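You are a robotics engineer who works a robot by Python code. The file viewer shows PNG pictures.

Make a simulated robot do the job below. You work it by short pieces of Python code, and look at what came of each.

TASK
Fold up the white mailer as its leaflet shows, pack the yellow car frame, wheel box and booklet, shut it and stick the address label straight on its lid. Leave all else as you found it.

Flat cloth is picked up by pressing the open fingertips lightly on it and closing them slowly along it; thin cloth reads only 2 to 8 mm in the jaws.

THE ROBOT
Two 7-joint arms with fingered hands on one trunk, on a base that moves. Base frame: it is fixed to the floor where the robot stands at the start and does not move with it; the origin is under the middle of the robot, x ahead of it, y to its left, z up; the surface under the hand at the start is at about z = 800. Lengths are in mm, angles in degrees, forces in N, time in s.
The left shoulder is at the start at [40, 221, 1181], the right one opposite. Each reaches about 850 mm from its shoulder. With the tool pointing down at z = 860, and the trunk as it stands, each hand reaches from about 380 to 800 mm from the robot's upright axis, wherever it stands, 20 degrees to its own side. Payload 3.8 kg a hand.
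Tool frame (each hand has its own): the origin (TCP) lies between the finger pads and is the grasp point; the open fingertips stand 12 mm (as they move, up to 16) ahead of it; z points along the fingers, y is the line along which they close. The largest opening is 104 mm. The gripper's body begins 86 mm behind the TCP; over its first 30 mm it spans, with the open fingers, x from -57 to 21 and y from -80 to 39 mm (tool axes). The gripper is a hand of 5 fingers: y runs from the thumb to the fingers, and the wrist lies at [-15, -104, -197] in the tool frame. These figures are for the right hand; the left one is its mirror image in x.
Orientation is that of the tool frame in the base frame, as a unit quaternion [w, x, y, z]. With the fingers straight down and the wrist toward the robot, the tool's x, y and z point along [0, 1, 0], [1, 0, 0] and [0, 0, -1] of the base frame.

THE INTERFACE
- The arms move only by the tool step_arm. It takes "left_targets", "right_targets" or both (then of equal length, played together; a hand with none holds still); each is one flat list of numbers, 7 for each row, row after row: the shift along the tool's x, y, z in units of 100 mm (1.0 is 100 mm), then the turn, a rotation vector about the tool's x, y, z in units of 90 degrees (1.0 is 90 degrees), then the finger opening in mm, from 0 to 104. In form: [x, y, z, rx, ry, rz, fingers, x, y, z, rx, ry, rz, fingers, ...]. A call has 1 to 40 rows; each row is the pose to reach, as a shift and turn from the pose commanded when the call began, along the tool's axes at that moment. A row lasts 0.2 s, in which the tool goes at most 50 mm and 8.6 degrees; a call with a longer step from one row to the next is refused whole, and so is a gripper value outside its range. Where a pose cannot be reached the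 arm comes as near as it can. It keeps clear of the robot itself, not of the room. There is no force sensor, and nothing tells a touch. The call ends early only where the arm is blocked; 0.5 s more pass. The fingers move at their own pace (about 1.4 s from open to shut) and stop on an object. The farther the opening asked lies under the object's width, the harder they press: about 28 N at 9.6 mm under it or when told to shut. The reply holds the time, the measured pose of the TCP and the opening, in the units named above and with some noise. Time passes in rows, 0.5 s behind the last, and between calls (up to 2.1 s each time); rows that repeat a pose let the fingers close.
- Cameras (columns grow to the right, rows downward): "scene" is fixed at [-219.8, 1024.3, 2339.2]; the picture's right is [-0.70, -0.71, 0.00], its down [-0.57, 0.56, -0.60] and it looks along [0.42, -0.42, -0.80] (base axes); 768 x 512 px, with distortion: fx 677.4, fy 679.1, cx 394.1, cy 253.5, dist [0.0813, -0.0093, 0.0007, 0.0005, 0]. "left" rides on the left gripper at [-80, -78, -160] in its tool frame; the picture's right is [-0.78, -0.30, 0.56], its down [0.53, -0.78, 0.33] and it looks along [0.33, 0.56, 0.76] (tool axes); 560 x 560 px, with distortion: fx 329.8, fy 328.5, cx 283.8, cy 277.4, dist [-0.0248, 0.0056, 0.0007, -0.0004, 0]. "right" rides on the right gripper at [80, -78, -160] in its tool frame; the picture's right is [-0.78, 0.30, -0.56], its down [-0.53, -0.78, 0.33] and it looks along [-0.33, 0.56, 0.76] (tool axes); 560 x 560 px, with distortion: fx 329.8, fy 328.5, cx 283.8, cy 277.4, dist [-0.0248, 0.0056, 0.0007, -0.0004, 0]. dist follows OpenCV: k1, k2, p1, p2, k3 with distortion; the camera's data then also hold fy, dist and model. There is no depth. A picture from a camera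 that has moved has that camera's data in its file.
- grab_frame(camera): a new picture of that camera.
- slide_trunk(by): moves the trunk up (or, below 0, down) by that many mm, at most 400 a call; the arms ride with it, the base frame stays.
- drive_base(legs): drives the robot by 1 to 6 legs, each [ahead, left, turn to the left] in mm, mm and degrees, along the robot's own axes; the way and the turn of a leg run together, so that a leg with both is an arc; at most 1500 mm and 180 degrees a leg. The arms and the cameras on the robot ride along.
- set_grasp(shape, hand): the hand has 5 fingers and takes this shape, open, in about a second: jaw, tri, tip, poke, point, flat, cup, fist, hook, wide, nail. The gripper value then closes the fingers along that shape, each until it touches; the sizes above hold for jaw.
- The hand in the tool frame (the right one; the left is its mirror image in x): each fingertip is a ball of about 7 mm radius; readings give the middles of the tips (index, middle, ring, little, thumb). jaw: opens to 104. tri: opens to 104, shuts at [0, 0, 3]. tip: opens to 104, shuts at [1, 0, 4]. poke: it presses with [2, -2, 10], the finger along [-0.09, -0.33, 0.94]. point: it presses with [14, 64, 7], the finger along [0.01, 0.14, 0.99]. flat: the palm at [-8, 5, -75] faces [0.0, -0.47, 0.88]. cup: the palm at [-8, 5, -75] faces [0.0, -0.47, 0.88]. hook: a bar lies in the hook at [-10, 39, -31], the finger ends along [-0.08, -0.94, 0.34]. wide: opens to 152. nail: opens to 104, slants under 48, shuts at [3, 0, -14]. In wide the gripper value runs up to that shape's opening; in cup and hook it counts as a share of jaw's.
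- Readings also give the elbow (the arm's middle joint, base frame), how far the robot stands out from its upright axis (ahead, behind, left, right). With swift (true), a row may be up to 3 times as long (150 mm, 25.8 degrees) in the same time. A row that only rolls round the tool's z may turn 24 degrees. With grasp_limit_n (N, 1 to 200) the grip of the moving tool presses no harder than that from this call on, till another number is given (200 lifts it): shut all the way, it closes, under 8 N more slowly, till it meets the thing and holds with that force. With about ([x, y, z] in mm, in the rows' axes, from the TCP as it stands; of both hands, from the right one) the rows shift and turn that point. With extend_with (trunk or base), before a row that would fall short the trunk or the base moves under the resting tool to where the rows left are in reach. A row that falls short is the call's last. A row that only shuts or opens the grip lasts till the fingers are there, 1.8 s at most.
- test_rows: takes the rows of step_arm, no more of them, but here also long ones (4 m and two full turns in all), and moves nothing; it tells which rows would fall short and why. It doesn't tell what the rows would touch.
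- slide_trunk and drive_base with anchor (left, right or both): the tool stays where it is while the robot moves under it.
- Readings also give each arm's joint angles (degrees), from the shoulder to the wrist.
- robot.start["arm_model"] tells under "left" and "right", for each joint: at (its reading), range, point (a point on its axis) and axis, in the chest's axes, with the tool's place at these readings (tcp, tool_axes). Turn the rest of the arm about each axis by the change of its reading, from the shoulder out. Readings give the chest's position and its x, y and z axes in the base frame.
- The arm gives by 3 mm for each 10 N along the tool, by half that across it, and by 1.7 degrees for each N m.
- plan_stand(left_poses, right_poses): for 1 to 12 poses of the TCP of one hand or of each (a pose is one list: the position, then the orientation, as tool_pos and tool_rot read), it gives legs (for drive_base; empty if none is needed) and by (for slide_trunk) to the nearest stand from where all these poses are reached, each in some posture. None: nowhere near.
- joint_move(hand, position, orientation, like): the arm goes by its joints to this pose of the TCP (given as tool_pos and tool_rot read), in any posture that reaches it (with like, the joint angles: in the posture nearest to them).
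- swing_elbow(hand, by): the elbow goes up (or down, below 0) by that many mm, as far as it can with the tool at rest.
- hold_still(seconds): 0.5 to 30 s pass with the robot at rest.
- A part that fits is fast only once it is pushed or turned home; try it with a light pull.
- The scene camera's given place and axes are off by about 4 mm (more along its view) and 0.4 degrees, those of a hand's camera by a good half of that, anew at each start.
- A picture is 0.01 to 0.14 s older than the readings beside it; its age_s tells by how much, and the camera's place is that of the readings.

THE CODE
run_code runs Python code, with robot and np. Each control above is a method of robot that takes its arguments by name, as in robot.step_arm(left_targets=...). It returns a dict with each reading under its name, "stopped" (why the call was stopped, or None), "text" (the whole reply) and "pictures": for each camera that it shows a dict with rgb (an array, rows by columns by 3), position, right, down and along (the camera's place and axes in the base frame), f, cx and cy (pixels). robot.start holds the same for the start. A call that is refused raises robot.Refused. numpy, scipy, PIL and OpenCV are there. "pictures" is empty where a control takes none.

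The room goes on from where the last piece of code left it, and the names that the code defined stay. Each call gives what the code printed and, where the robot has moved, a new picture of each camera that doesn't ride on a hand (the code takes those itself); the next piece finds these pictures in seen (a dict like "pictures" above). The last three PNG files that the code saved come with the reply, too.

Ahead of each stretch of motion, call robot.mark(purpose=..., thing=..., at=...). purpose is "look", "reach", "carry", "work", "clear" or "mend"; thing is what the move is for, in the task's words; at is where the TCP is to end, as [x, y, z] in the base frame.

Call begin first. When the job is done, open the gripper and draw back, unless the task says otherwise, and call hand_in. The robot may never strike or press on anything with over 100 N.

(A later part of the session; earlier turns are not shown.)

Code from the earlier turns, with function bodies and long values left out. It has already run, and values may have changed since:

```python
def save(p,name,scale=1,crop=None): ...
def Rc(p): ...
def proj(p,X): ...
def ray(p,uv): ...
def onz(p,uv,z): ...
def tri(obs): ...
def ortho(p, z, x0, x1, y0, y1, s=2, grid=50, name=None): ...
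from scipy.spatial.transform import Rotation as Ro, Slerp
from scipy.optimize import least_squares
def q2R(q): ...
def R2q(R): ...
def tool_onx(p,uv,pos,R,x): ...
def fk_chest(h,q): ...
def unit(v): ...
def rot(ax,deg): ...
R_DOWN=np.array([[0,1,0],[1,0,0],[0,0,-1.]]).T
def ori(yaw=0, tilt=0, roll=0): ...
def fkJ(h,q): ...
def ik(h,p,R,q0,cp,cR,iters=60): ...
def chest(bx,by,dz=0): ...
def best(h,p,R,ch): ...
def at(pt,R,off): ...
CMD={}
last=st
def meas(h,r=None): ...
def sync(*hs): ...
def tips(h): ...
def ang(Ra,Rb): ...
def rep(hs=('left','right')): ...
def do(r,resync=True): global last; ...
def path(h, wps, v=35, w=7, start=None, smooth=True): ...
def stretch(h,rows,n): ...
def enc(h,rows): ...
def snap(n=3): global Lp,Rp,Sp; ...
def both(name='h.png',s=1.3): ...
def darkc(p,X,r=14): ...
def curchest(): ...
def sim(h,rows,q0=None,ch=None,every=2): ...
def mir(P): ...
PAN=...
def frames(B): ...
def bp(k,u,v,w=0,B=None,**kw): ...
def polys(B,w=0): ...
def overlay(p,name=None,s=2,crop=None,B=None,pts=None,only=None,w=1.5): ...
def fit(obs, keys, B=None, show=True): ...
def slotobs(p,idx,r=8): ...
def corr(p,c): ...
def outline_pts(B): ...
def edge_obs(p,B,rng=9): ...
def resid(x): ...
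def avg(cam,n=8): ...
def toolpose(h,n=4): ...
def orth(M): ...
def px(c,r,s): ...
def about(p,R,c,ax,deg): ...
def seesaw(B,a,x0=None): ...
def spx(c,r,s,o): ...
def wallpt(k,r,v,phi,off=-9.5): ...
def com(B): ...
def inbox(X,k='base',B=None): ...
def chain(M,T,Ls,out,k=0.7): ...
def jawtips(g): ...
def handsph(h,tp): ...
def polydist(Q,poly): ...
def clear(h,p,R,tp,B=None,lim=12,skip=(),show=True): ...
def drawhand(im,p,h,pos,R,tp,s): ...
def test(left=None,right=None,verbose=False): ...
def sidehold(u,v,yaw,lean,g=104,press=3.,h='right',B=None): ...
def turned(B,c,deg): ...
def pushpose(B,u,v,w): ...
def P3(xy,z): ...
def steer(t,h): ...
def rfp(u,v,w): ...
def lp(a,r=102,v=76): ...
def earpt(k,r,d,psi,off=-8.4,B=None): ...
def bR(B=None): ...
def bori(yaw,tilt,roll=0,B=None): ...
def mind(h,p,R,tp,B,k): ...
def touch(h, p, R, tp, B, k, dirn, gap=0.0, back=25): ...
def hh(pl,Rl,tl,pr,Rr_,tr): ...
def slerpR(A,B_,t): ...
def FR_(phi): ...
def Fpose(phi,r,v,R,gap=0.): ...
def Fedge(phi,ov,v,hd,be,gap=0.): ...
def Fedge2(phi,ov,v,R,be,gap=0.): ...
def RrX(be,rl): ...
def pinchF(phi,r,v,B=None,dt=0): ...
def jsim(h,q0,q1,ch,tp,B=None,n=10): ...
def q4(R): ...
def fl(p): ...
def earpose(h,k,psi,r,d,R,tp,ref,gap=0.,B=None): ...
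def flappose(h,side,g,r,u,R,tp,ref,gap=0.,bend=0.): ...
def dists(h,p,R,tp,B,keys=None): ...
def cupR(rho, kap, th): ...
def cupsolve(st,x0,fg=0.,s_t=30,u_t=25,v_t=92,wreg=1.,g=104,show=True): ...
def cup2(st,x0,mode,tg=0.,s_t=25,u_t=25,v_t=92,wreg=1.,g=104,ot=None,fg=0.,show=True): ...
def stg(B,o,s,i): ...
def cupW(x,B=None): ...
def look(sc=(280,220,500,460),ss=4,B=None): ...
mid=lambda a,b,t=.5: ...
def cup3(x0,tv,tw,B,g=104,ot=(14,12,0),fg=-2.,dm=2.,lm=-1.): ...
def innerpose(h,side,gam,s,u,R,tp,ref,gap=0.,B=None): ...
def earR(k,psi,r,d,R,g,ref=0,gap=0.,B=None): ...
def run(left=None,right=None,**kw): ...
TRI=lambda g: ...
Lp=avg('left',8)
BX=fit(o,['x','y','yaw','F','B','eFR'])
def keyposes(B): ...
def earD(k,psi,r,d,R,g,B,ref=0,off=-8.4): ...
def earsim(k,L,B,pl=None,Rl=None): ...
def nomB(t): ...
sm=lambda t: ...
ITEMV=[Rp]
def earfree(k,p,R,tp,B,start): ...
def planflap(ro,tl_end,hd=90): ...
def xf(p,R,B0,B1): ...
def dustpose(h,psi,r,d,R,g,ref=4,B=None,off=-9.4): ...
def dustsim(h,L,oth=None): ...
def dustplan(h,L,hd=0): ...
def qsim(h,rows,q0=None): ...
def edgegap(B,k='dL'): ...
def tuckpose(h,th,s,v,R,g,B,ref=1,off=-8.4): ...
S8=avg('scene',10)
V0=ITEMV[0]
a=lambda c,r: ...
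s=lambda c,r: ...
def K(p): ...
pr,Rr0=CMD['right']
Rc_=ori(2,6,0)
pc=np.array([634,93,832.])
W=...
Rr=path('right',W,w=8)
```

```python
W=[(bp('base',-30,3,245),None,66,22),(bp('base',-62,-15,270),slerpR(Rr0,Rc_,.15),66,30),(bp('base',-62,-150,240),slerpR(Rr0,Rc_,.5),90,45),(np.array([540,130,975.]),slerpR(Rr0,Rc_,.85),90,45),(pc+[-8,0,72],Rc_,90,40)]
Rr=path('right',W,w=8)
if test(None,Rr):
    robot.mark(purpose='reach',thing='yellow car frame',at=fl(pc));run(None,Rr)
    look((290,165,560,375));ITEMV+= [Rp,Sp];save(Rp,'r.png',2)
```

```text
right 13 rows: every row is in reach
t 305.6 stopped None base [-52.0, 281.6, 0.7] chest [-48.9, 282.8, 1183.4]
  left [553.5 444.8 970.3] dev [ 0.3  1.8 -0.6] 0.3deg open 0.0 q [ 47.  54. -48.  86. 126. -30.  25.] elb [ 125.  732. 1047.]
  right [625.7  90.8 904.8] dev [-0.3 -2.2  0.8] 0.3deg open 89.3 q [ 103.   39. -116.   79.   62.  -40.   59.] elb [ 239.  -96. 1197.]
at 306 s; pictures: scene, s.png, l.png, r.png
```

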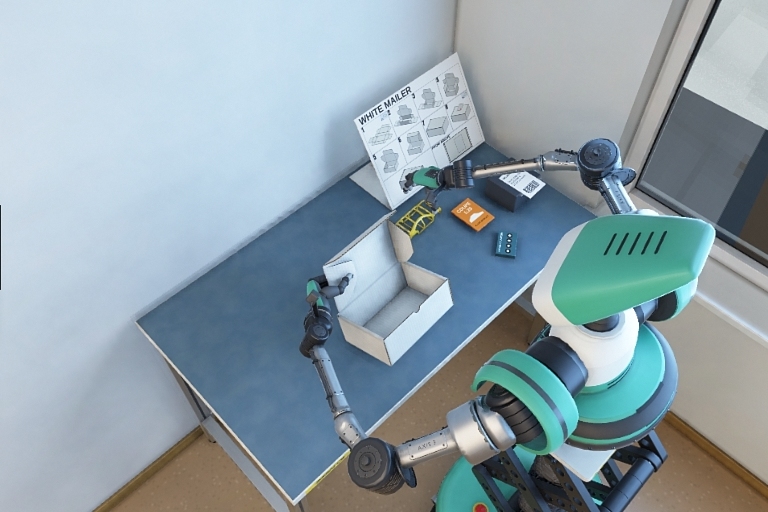

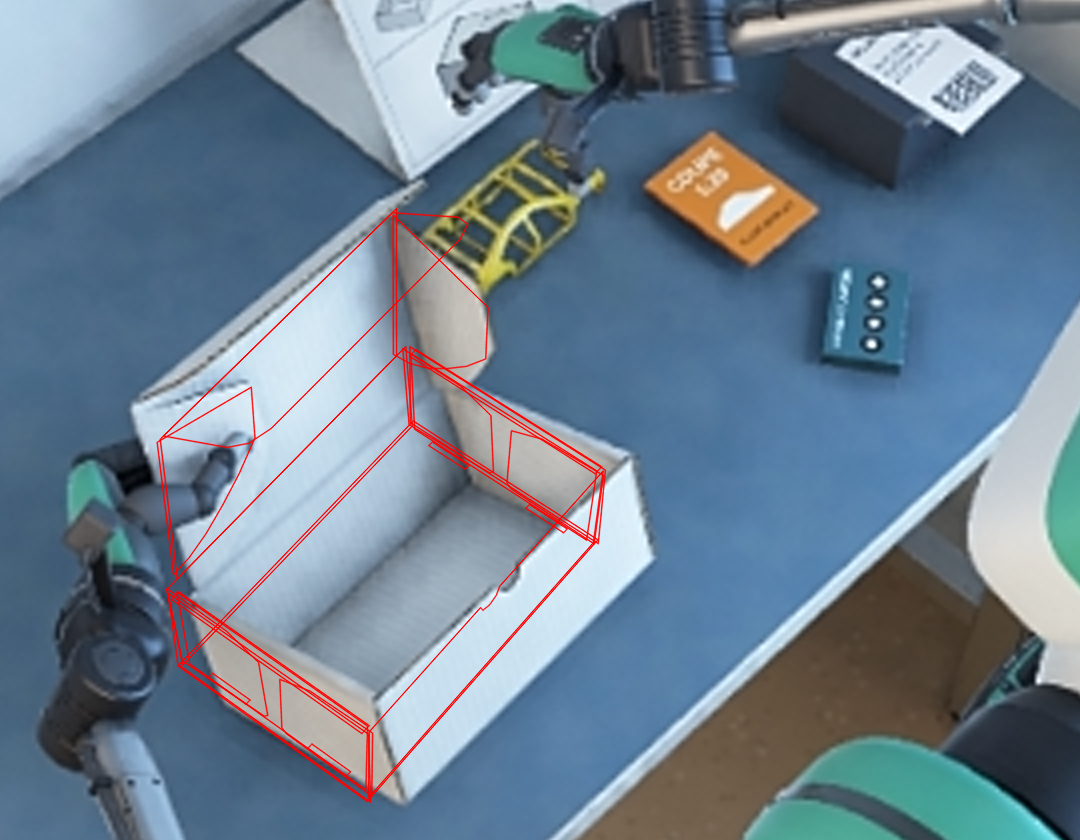

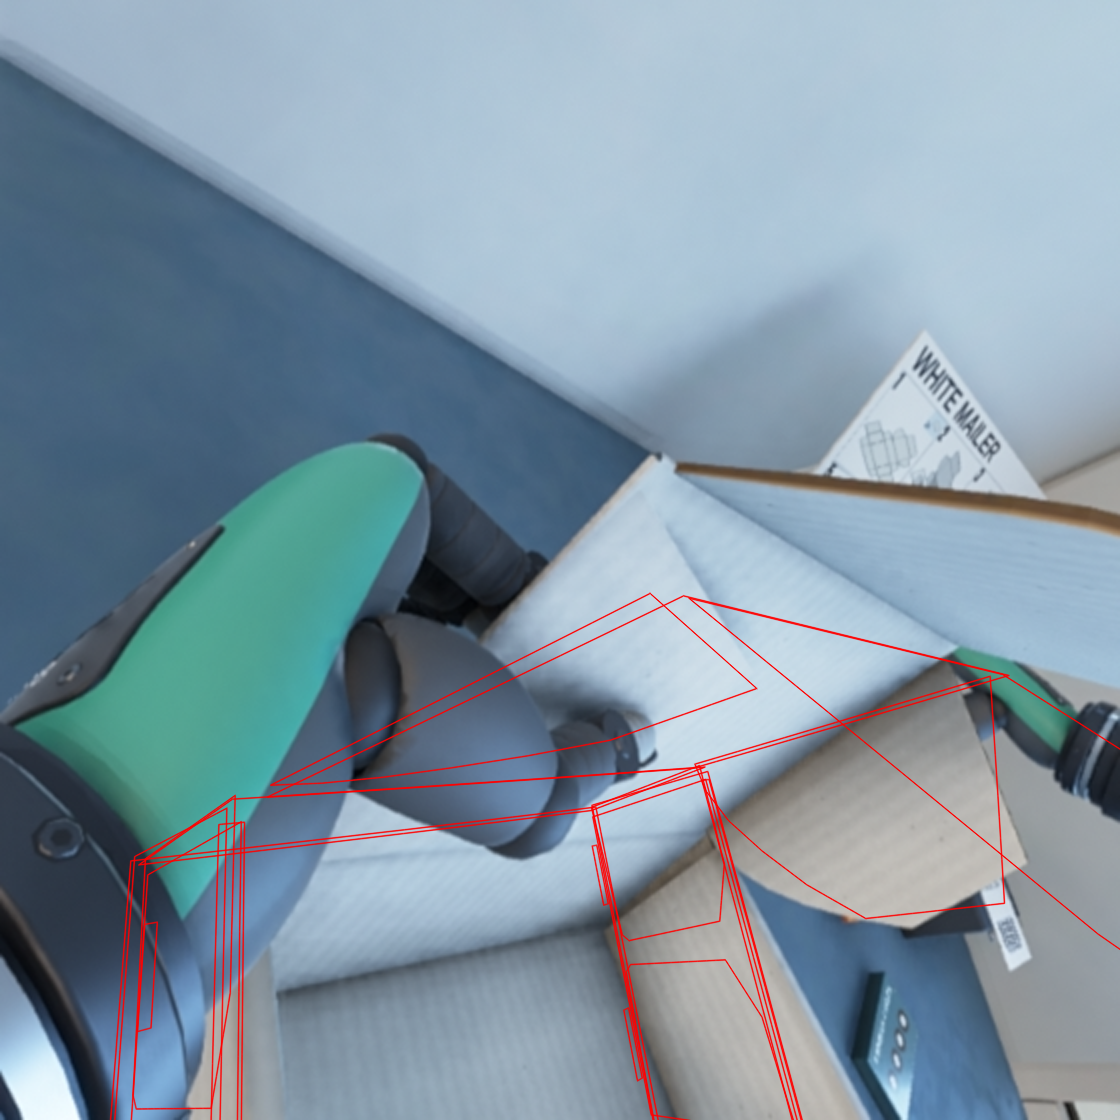

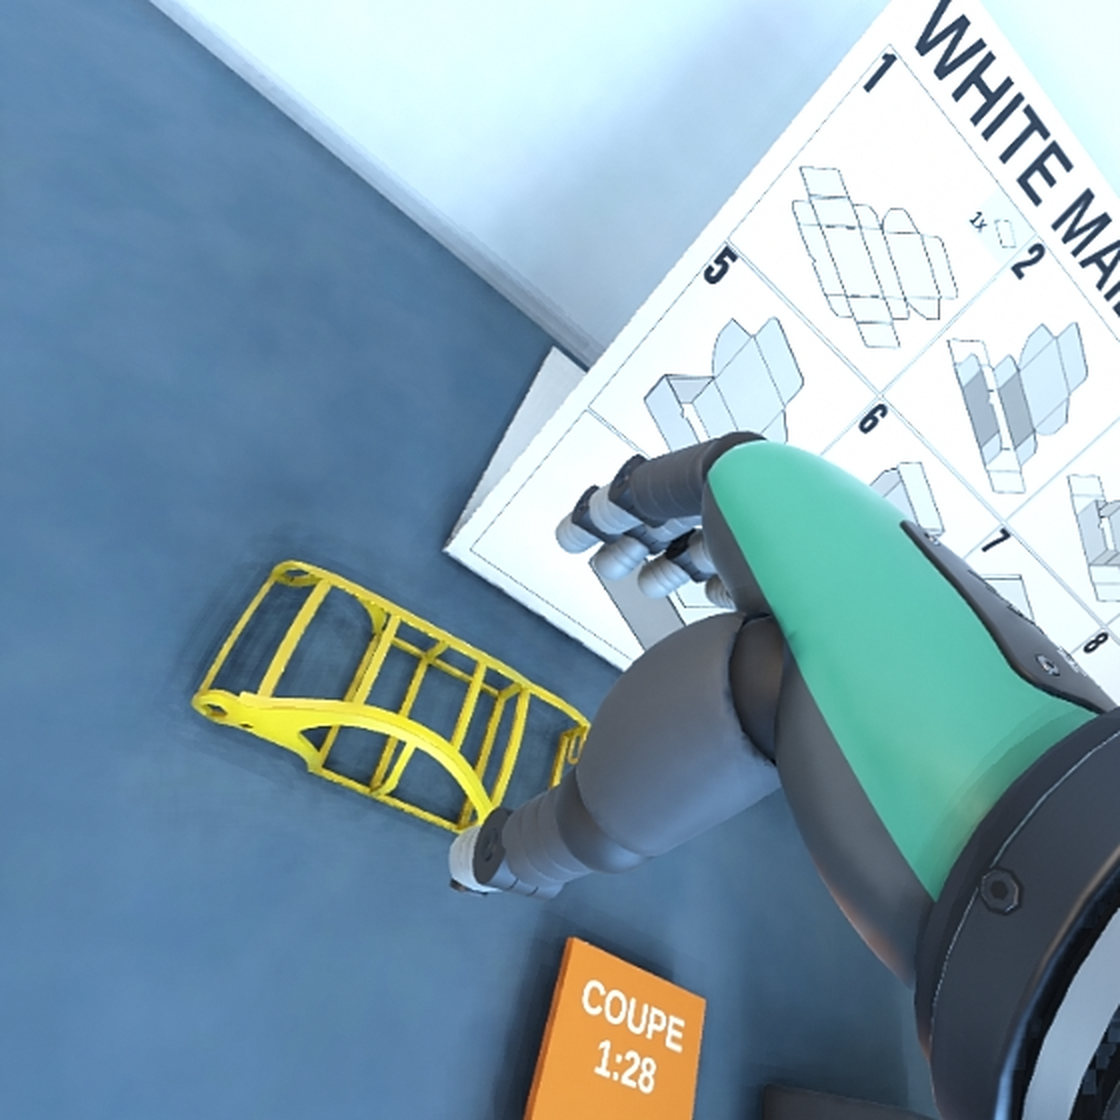

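```python
o=(290,165)
obs=[(Lp,'lid',(322.5,111.5),px(657,457,2)),(Lp,'lid',(322.5,-111.5),px(957,652,2)),(Lp,'dR',(289.5,-190.5),px(1027,862,2)),(Lp,'dR',(235.5,-190.5),px(912,927,2)),(Lp,'iR',(74,-305),px(607,925,2)),
(Sp,'base',(-81,125.5,-1),spx(405,803,4,o)),(Sp,'base',(81,125.5,-1),spx(222,700,4,o)),(Sp,'oL',(-81,212.5),spx(372,705,4,o)),(Sp,'oR',(-81,-212.5),spx(635,453,4,o)),(Sp,'base',(-81,-125.5,-1),spx(654,553,4,o)),(Sp,'lid',(322.5,111.5),spx(133,405,4,o)),(Sp,'dR',(289.5,-190.5),spx(485,293,4,o)),(Sp,'dR',(235.5,-190.5),spx(495,350,4,o)),(Sp,'iR',(74,-305),spx(472,485,4,o)),(Sp,'tuck',(404.5,-88),spx(422,183,4,o))]
Bn=fit(obs,['x','y','z','yaw','pitch','roll','B','lid','tuck','dR'],{**BX,'pitch':12,'x':440})
print([bp('base',u,v,B=Bn).round(1) for u in(-79.5,79.5) for v in (-124.5,124.5)])
print(inbox(tips('left'),'lid',Bn).round())
overlay(Sp,'s.png',4,(290,165,560,375),Bn);
```

```text
{'x': 415.0, 'y': 378.6, 'z': 830.8, 'yaw': 4.4, 'pitch': 18.4, 'roll': 3.0, 'B': 86.6, 'lid': 3.6, 'tuck': 53.5, 'dR': 93.6} res [ 0.2  0.8 -0.2 -2.5  0.9  0.7 -1.8  1.3 -0.4  0.4 -1.3  0.4 -0.2  0.1 -0.7 -0.6  0.1  0.5  0.9  0.6 -0.2 -1.1 -1.2 -3.2  0.3 -0.8  0.8 -1.8 -0.7  0.5]
[array([347.4, 248.7, 849.8]), array([332.2, 496.9, 862.1]), array([497.8, 260.3, 799.5]), array([482.6, 508.6, 811.8])]
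[[260.  61.  -6.]
 [243.  64.  -6.]
 [228.  70.  -5.]
 [215.  83. -12.]
 [256.  60.  14.]]
at 306 s; pictures: s.png
```

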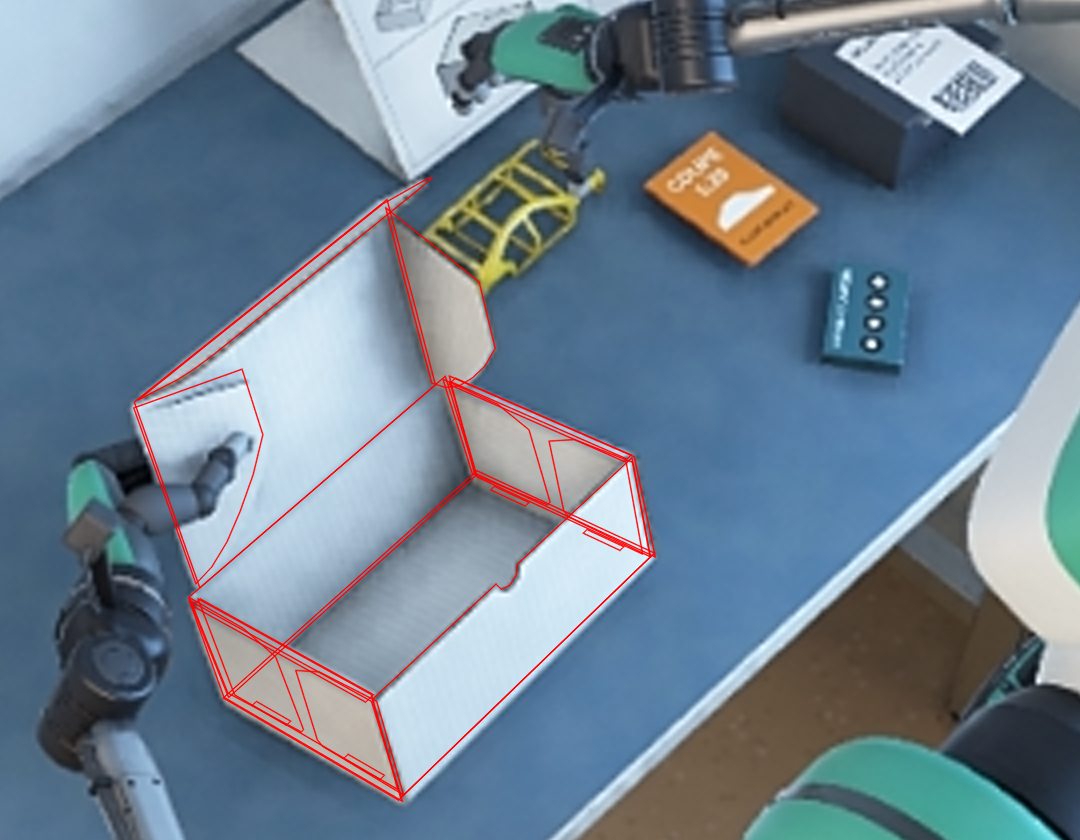

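```python
V1=Rp
for nm,c0,c1 in [('sillR',(272,277),(313,769)),('Bbot',(335,248),(378,792)),('sillF',(445,208),(459,829)),('Btop',(300,118),(413,738)),('farBtop',(235,90),(444,641)),('farBbot',(250,193),(428,658)),('rear',(135,305),(198,706))]:
    print(nm,tri([(V0,a(*c0)),(V1,px(*c1,2))]),onz(V1,px(*c1,2),802)[0].round())
ortho(V1,832,570,700,0,190,s=5,grid=10,name='o.png');
```

```text
sillR (array([601.8, 119.3, 799.4]), [0.3, 0.3]) [601. 120. 802.]
Bbot (array([605.2,  93.9, 800. ]), [1.3, 1.3]) [604.  93. 802.]
sillF (array([606.4,  54.8, 800.1]), [0.2, 0.2]) [606.  56. 802.]
Btop (array([613.5, 101.4, 842.4]), [0.5, 0.5]) [629.  90. 802.]
farBtop (array([652.3, 106.7, 842.5]), [0.1, 0.1]) [675.  95. 802.]
farBbot (array([665.4,  99. , 800. ]), [1.0, 1.0]) [664.  99. 802.]
rear (array([601.1, 166.5, 806.1]), [0.9, 0.9]) [602. 166. 802.]
at 306 s; pictures: o.png
```

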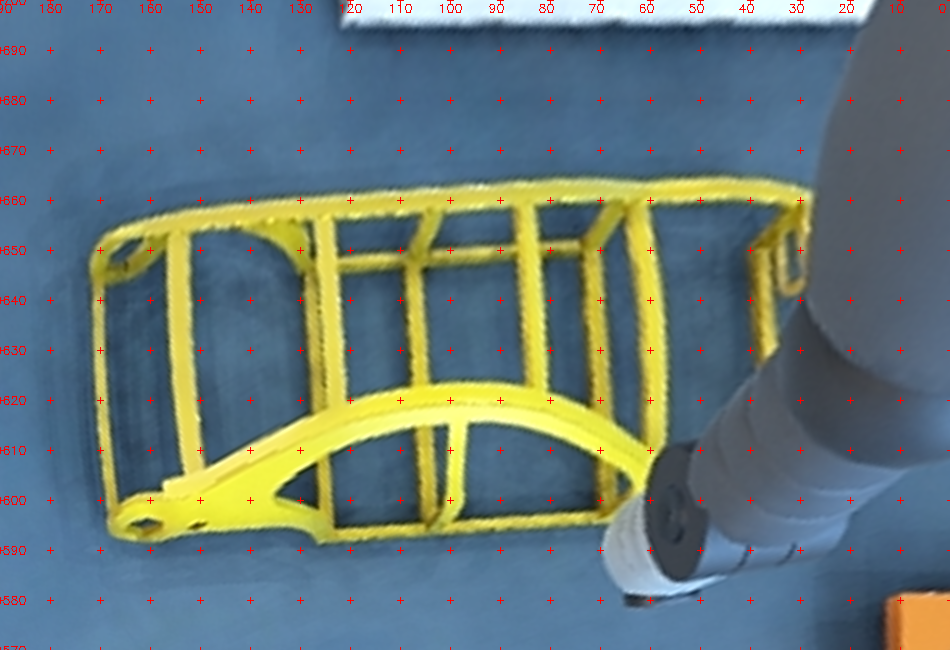

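```python
Bf={**Bn,'x':462,'y':376,'z':801.3,'yaw':4.4,'pitch':0,'roll':0}
def xf3(p,R,B0,B1):
    R0,t0=frames(B0)['base'];R1,t1=frames(B1)['base'];M=R1@R0.T;return M@(p-t0)+t1,M@R
plm,Rlm=meas('left');Lr=[]
for t in np.linspace(0,1,7)[1:]:
    B={**Bn,**{k:Bn[k]+(Bf[k]-Bn[k])*t for k in('x','y','z','yaw','pitch','roll')}};Lr.append((*xf3(plm,Rlm,Bn,B),0))
print([p.round() for p,R,g in Lr])
Rc_=ori(3.5,4,0);pc=np.array([634.3,97,826.5])
Rr=path('right',[(pc+[0,0,30],Rc_,82,18),(pc,Rc_,82,10)])
if test(Lr,Rr):
    robot.mark(purpose='reach',thing='yellow car frame',at=fl(pc));run(Lr,Rr)
    run(None,[(pc,Rc_,0)],grasp_limit_n=8)
    BX.update(Bf);look((290,165,560,375));save(Rp,'r.png',2);print(last['right_fingertips'])
```

```text
[array([553., 445., 972.]), array([553., 446., 974.]), array([552., 446., 975.]), array([551., 447., 976.]), array([550., 447., 976.]), array([549., 447., 976.])]
left 6 rows: every row is in reach
right 6 rows: every row is in reach
t 308.1 stopped None base [-52.0, 281.6, 0.7] chest [-48.7, 282.7, 1186.4]
  left [547.1 446.9 976. ] dev [-1.4 -0.4  0.2] 0.2deg open 0.0 q [ 31.  45. -29.  85. 134. -31.  -6.] elb [100. 700. 994.]
  right [633.1  95.6 826.6] dev [-1.2 -1.4  0.1] 0.2deg open 82.0 q [  93.   32. -116.   67.   61.  -33.   57.] elb [ 254.  -69. 1157.]
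t 309.6 stopped None base [-52.0, 281.6, 0.7] chest [-48.8, 282.9, 1186.4]
  left [546.7 446.8 975.9] dev [-1.8 -0.5  0.1] 0.3deg open 0.0 q [ 31.  45. -29.  85. 134. -31.  -6.] elb [100. 700. 994.]
  right [633.   95.8 826.7] dev [-1.3 -1.2  0.2] 0.2deg open 58.3 q [  93.   32. -116.   67.   61.  -33.   57.] elb [ 254.  -69. 1157.]
[[6.2, 32.8, 4.1], [-11.4, 27.5, 3.6], [-27.1, 28.1, 0.3], [-42.3, 20.1, -12.7], [-0.4, -43.1, 2.9]]
at 310 s; pictures: scene, s.png, l.png, r.png
```

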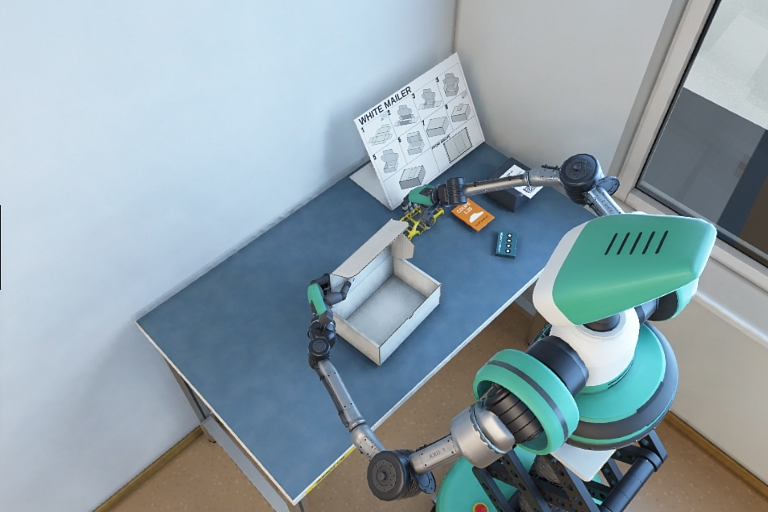

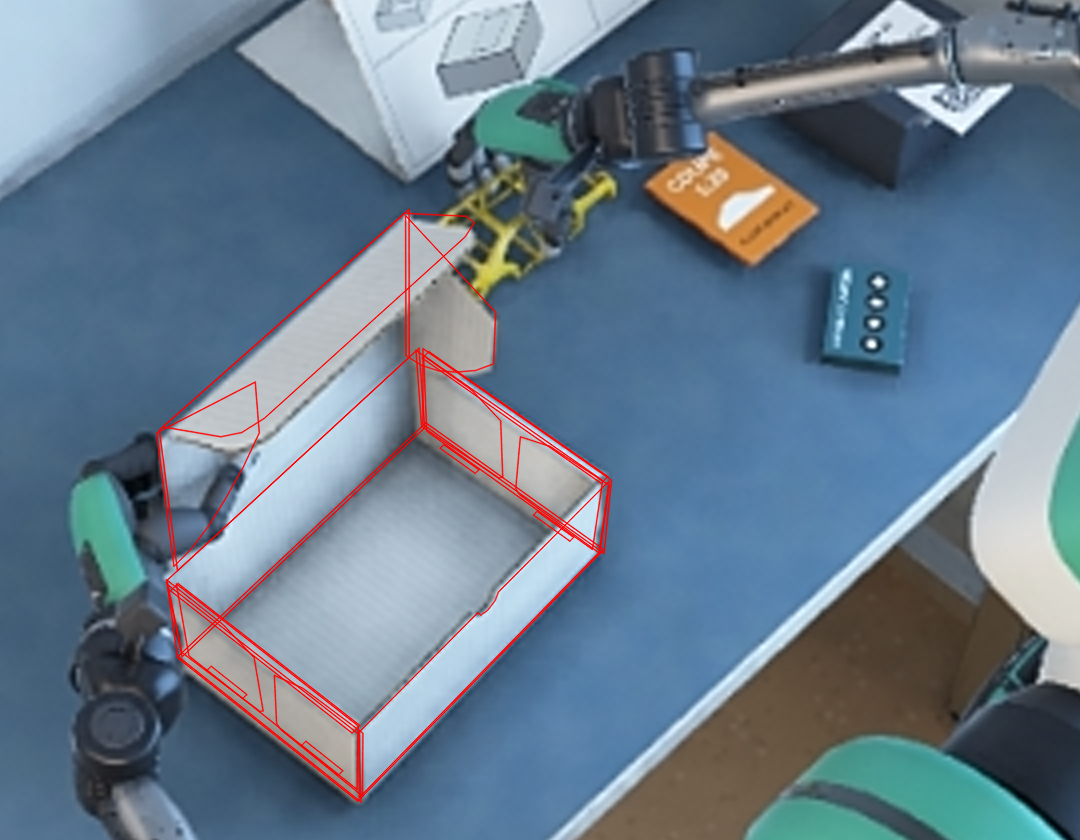

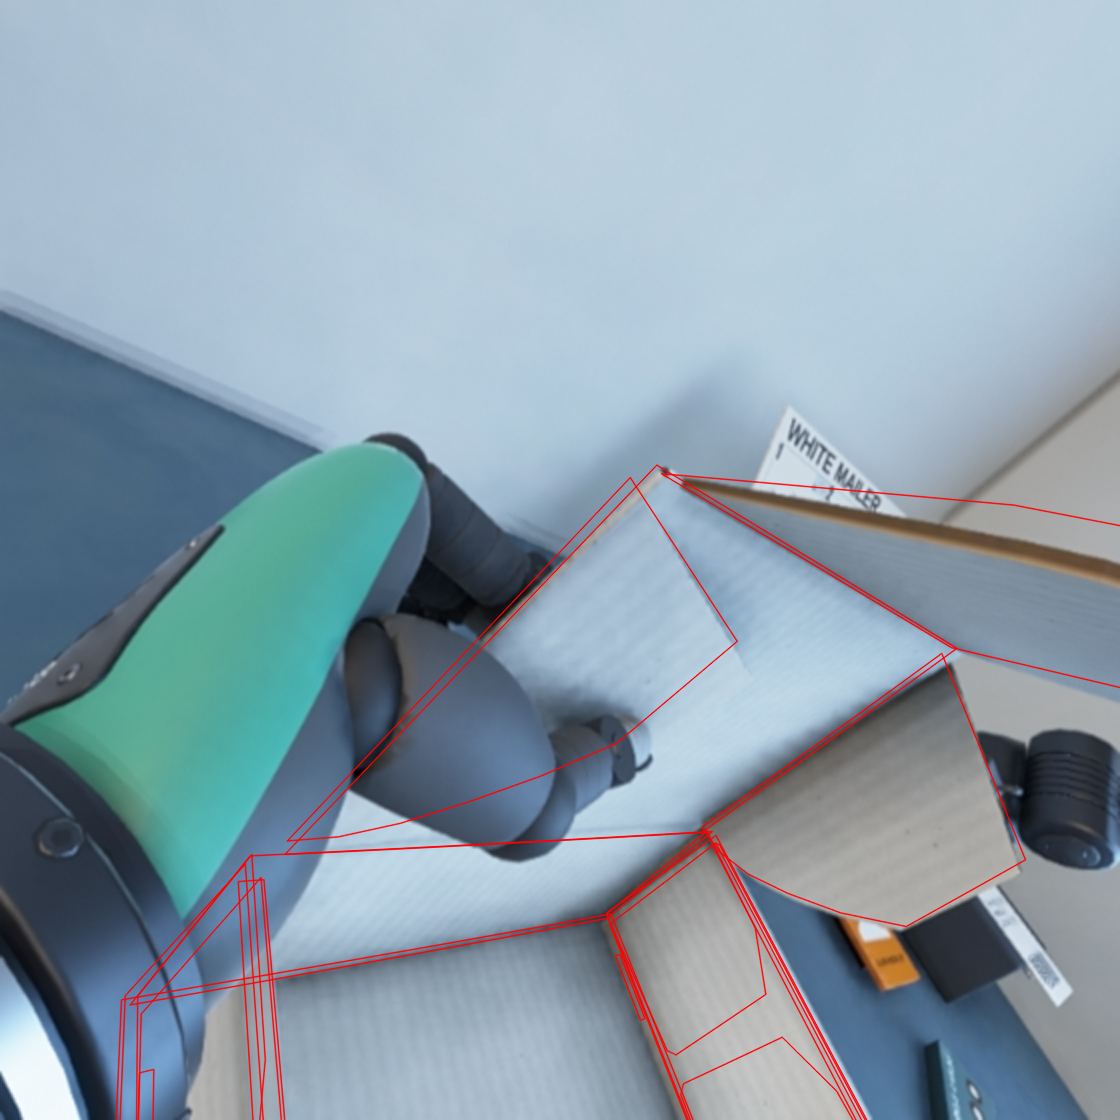

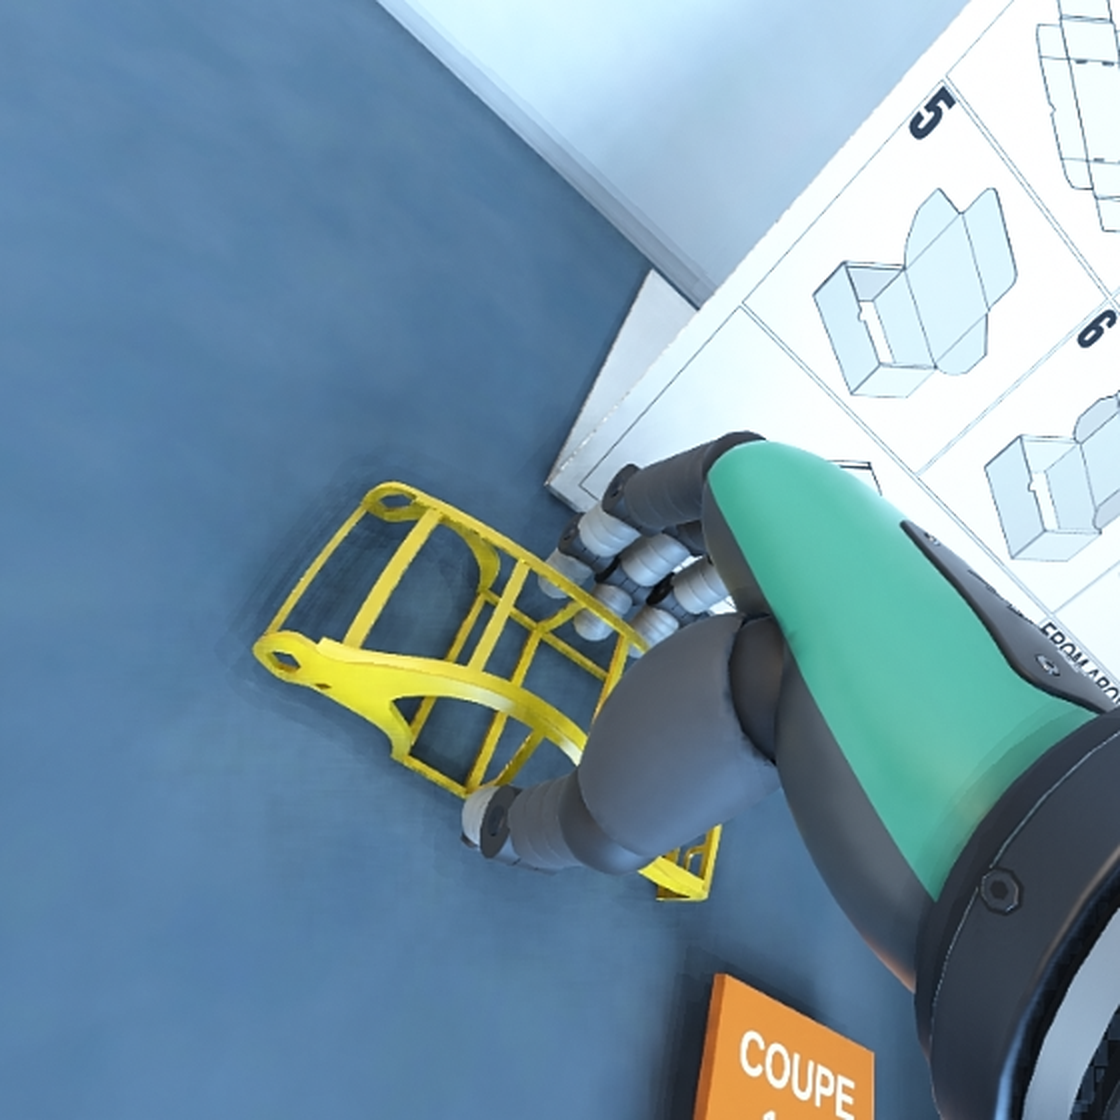

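```python
S9=avg('scene',12);save(S9,'s2.png',16,(485,222,530,267))
```

```text
at 310 s; pictures: s2.png
```

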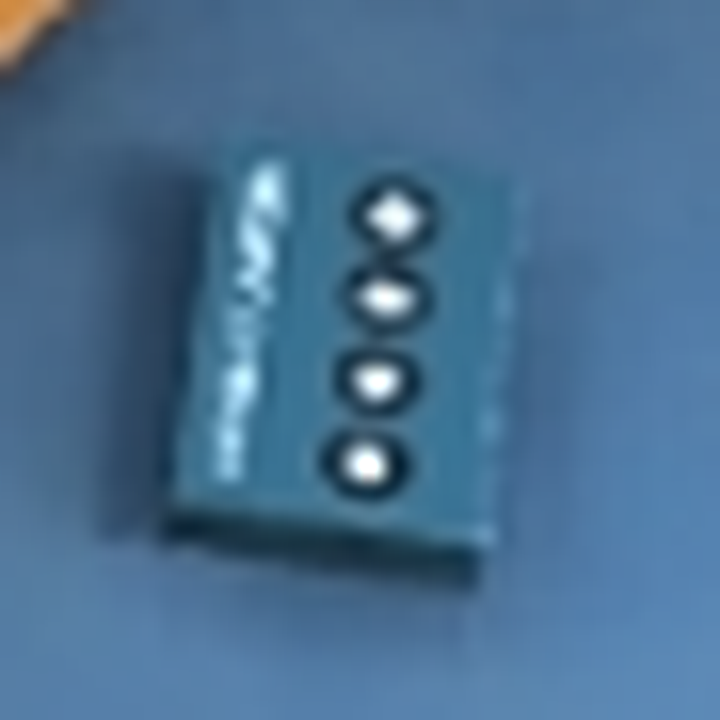

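```python
w=lambda c,r:spx(c,r,16,(485,222))
print(onz(S9,w(480,594),800),onz(S9,w(156,550),800))
for z in (816,820,824):
    Q=np.array([onz(S9,w(*c),z)[0] for c in [(494,547),(168,505),(215,140),(526,172)]]);print(z,Q.round().tolist(),np.linalg.norm(Q-np.roll(Q,1,0),axis=1).round(),Q.mean(0).round())
```

```text
[[345.9 -10.4 800. ]] [[392.1  22.9 800. ]]
816 [[345.0, -9.0, 816.0], [391.0, 24.0, 816.0], [438.0, -44.0, 816.0], [394.0, -79.0, 816.0]] [85. 57. 83. 56.] [392. -27. 816.]
820 [[343.0, -7.0, 820.0], [389.0, 27.0, 820.0], [436.0, -42.0, 820.0], [393.0, -76.0, 820.0]] [85. 57. 83. 55.] [390. -24. 820.]
824 [[342.0, -4.0, 824.0], [387.0, 29.0, 824.0], [435.0, -39.0, 824.0], [391.0, -73.0, 824.0]] [85. 57. 83. 55.] [389. -22. 824.]
at 310 s; pictures: none, as the robot has not moved
```

```python
robot.mark(purpose='carry',thing='yellow car frame',at=fl(bp('base',25,2,29)))
run(None,path('right',[(pc+[0,0,6],Rc_,0,3),(pc+[-3,0,30],Rc_,0,12)]))
snap();save(Rp,'r.png',2);print(last['right_fingertips'])
```

```text
t 311.1 stopped None base [-52.0, 281.6, 0.7] chest [-48.9, 282.9, 1186.4]
  left [547.2 447.9 976.2] dev [-1.3  0.6  0.4] 0.2deg open 0.0 q [ 31.  45. -29.  85. 134. -31.  -6.] elb [100. 700. 994.]
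  right [631.8  96.1 857.9] dev [ 0.5 -0.9  1.4] 0.2deg open 35.0 q [  96.   34. -115.   71.   63.  -36.   56.] elb [ 248.  -76. 1172.]
[[5.8, 28.2, 3.2], [-10.6, 6.4, 2.8], [-27.3, 25.9, -0.6], [-42.4, 14.6, -13.2], [1.3, -35.9, 3.4]]
at 311 s; pictures: scene, r.png
```

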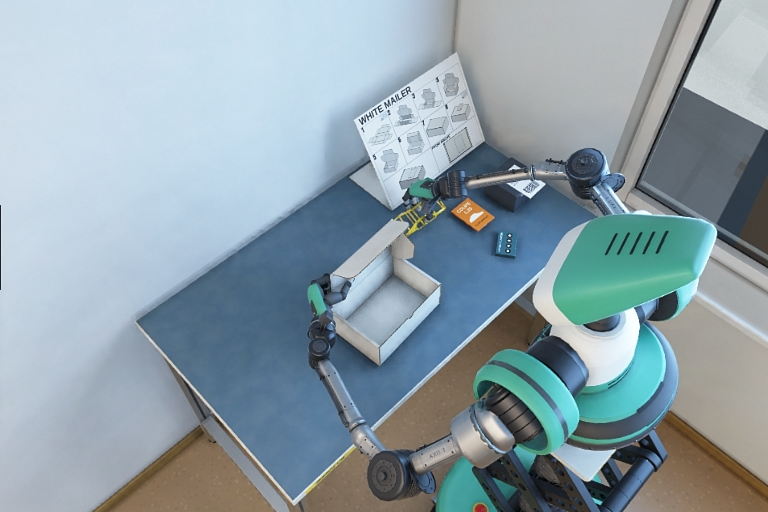

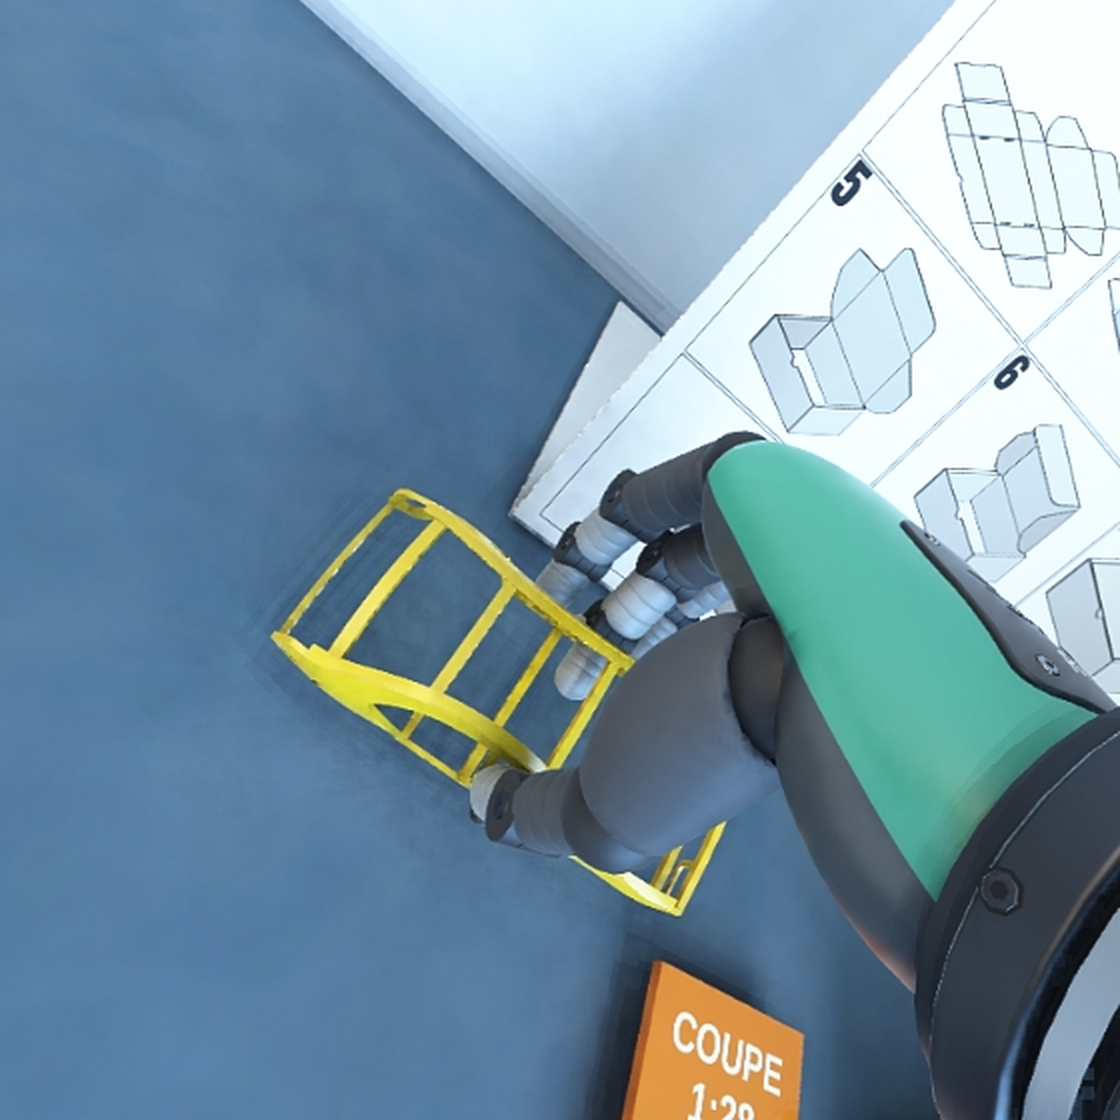

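```python
c0=np.array([634.7,96.5,800]);Rcar=rot([0,0,1],4.5)
def symbar(V,n_,f_):
    best_=min(np.arange(800,852,.5),key=lambda z:abs((((onz(V,n_,z)[0]+onz(V,f_,z)[0])/2-c0)@Rcar)[0]))
    return [(onz(V,x,best_)[0]-c0)@Rcar for x in (n_,f_)]
CP={}
for nm,n_,f_ in [('rr',(352,703),(393,616)),('boot',(265,695),(323,586)),('fr',(440,742),(482,664))]:
    CP[nm+'N'],CP[nm+'F']=symbar(V1,px(*n_,2),px(*f_,2));print(nm,CP[nm+'N'].round(),CP[nm+'F'].round())
for nm,X in dict(sillR=(601.8,119.3,801),Bbot=(605.2,93.9,801),sillF=(606.4,54.8,801),Btop=(613.5,101.4,842.4),front=(609.5,19.5,822)).items(): CP[nm]=(np.array(X)-c0)@Rcar;print(nm,CP[nm].round())
CAR=np.array([[sx*x,y,z] for sx in(-1,1) for x,y,z in [(31,-40,0),(31,26,0),(29,73,4),(30,-76,4),(31,-76,22),(29,70,20),(22,5,47),(22,-15,45),(22,25,43)]],float)
def carfit(V,ob,x0):
    f=lambda x:np.concatenate([proj(V,Ro.from_rotvec(x[3:]).as_matrix()@CP[k]+x[:3])[0]-px(*c,2) for k,c in ob.items()])
    r=least_squares(f,x0);print('res',r.fun.round(1));return r.x[:3],Ro.from_rotvec(r.x[3:]).as_matrix()
ct,cR_=carfit(Rp,dict(rrN=(436,690),rrF=(507,587),bootN=(338,655),bootF=(438,525),frN=(549,767),frF=(620,663),Bbot=(466,783),sillR=(403,740)),[630,96,830,0,0,0.07])
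print(ct,Ro.from_matrix(cR_).as_euler('ZYX',degrees=True));print((CAR@cR_.T+ct).round()[[0,1,2,3,9,10,11,12]])
```

```text
rr [-18.  31.  41.] [18. 30. 41.]
boot [-23.  56.  28.] [23. 56. 28.]
fr [-18.  -3.  42.] [17. -9. 42.]
sillR [-31.  25.   1.]
Bbot [-30.  -0.   1.]
sillF [-31. -39.   1.]
Btop [-21.   7.  42.]
front [-31. -75.  22.]
res [ 0.1  1.2  3.1 -2.1  0.2  1.1 -0.5  0.5 -3.2 -2.2  0.5  0.9  1.8 -0.4 -1.8  1.1]
[632.   89.1 827.4] [ -3.2 -17.1  -4.3]
[[599.  51. 821.]
 [604. 117. 816.]
 [609. 164. 817.]
 [596.  16. 828.]
 [658.  48. 839.]
 [664. 113. 835.]
 [664. 161. 834.]
 [654.  12. 846.]]
at 311 s; pictures: none, as the robot has not moved
```

```python
prm,Rrm=meas('right');Rg=Rrm.T@cR_;tg=Rrm.T@(ct-prm)
Rt=bR()@rot([0,1,0],-14);sill=np.array([-31,0,0.]);tt=bp('base',-9,2,1.8)-Rt@sill
Rh=Rt@Rg.T;ph=tt-Rh@tg;print(inbox(ph).round(1),Ro.from_matrix(bR().T@Rh@R_DOWN.T).as_euler('ZXY',degrees=True))
tpn=last['right_fingertips']
def boxclear(X,B=None,lim=12):
    T=frames(B or BX);out={}
    for k in PAN:
        d=polydist((X-T[k][1])@T[k][0],PAN[k][3]).min()-1.4
        if d<lim: out[k]=round(float(d))
    return out
CARD=np.concatenate([CAR[i]+np.linspace(0,1,8)[:,None]*(CAR[j]-CAR[i]) for i,j in [(3,0),(0,1),(1,2),(2,11),(12,9),(9,10),(10,11),(3,12),(4,13),(4,7),(6,5),(13,16),(15,14)]])
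W=[(np.array([612,104,925.]),slerpR(Rrm,Rh,.2),0,30),(np.array([470,175,950.]),slerpR(Rrm,Rh,.6),0,45),(bp('base',-62,-110,140),Rh,0,45),(bp('base',-55,-20,132),Rh,0,40),(ph+bR()@[-42,0,88],Rh,0,30),(ph+bR()@[-12,0,50],Rh,0,24),(ph+bR()@[-2,0,12],Rh,0,18)]
Rr=path('right',W)
for p,R,g in Rr: print(inbox(p).round(),clear('right',p,R,tpn,lim=12,show=False),'car',boxclear((CARD@Rg.T+tg)@R.T+p),hh(*meas('left'),jawtips(4),p,R,tpn)[0])
print(clear('right',ph,Rh,tpn,lim=12,show=False),clear('right',ph+bR()@[-4,0,0],Rh,jawtips(78),lim=12,show=False))
test(None,Rr);print(qsim('right',Rr))
```

```text
[22.1  6.7 40.2] [ 7.7  4.7 -1.4]
[ 140. -288.   83.] {} car {} 247
[ 132. -284.  110.] {} car {} 256
[ 110. -272.  127.] {} car {} 259
[  74. -250.  134.] {} car {} 257
[  37. -228.  140.] {} car {} 262
[   1. -206.  147.] {} car {} 246
[ -25. -173.  146.] {} car {'dR': 12} 218
[ -47. -136.  142.] {'dR': ('index1', 11)} car {} 190
[-61. -99. 139.] {} car {} 163
[-58. -61. 136.] {} car {'F': 10} 131
[-55. -23. 132.] {} car {'F': 6} 100
[-34.  -4. 130.] {} car {} 72
[-14.   7. 121.] {} car {} 53
[ -0.   7. 103.] {} car {} 50
[11.  7. 85.] {'lid': ('ring1', 12)} car {} 49
[16.  7. 69.] {'lid': ('ring1', 7)} car {} 51
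[20.  7. 52.] {'B': ('ring1', 3), 'lid': ('ring1', 3)} car {} 57
{'B': ('ring1', 0), 'lid': ('ring1', 5)} {'B': ('ring2', -3), 'lid': ('ring1', 0)}
right 17 rows: every row is in reach
('emax 0 mmin 23 dq 10', array([ 76.,  14., -89.,  87.,  36., -66.,  73.]))
at 311 s; pictures: scene
```

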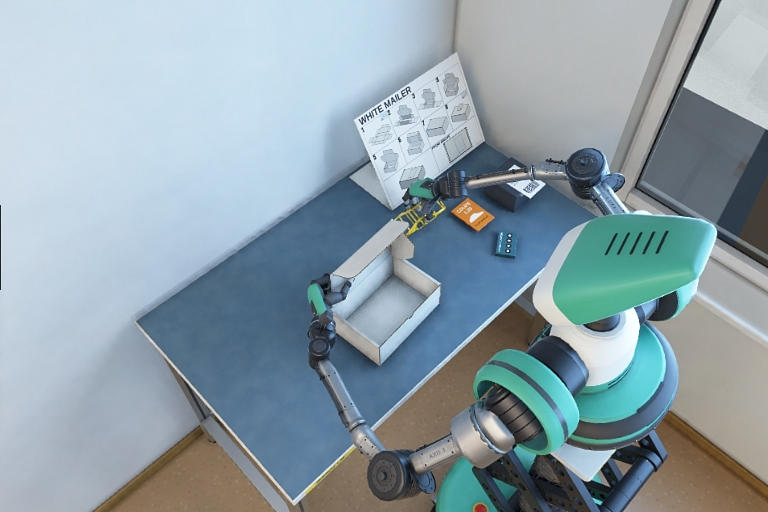

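```python
ph=ph+bR()@[-3,0,0]
W=[(np.array([612,104,930.]),slerpR(Rrm,Rh,.2),0,30),(np.array([465,175,958.]),slerpR(Rrm,Rh,.6),0,45),(bp('base',-66,-110,152),Rh,0,45),(bp('base',-55,-20,146),Rh,0,40),(ph+bR()@[-38,0,96],Rh,0,30),(ph+bR()@[-12,0,50],Rh,0,24),(ph+bR()@[-2,0,13],Rh,0,18)]
Rr=path('right',W)
if test(None,Rr):
    robot.mark(purpose='carry',thing='yellow car frame',at=fl(ph));run(None,Rr)
    look((290,195,470,375),5);print(last['right_fingertips'])
```

```text
right 17 rows: every row is in reach
t 315.0 stopped None base [-52.0, 281.6, 0.7] chest [-49.6, 282.8, 1187.2]
  left [547.3 448.1 976.4] dev [-1.2  0.8  0.6] 0.1deg open 0.0 q [ 31.  45. -30.  85. 136. -31.  -7.] elb [102. 702. 994.]
  right [476.4 383.4 855.7] dev [-2.1 -0.6  1.2] 0.3deg open 8.0 q [  95.   11. -112.   88.   49.  -54.   88.] elb [ 283.   38. 1168.]
[[5.8, 7.3, 2.3], [-10.4, -4.8, 1.4], [-27.3, 18.3, -0.3], [-42.2, 1.0, -12.4], [0.9, -15.1, 1.3]]
at 315 s; pictures: scene, s.png, l.png, r.png
```

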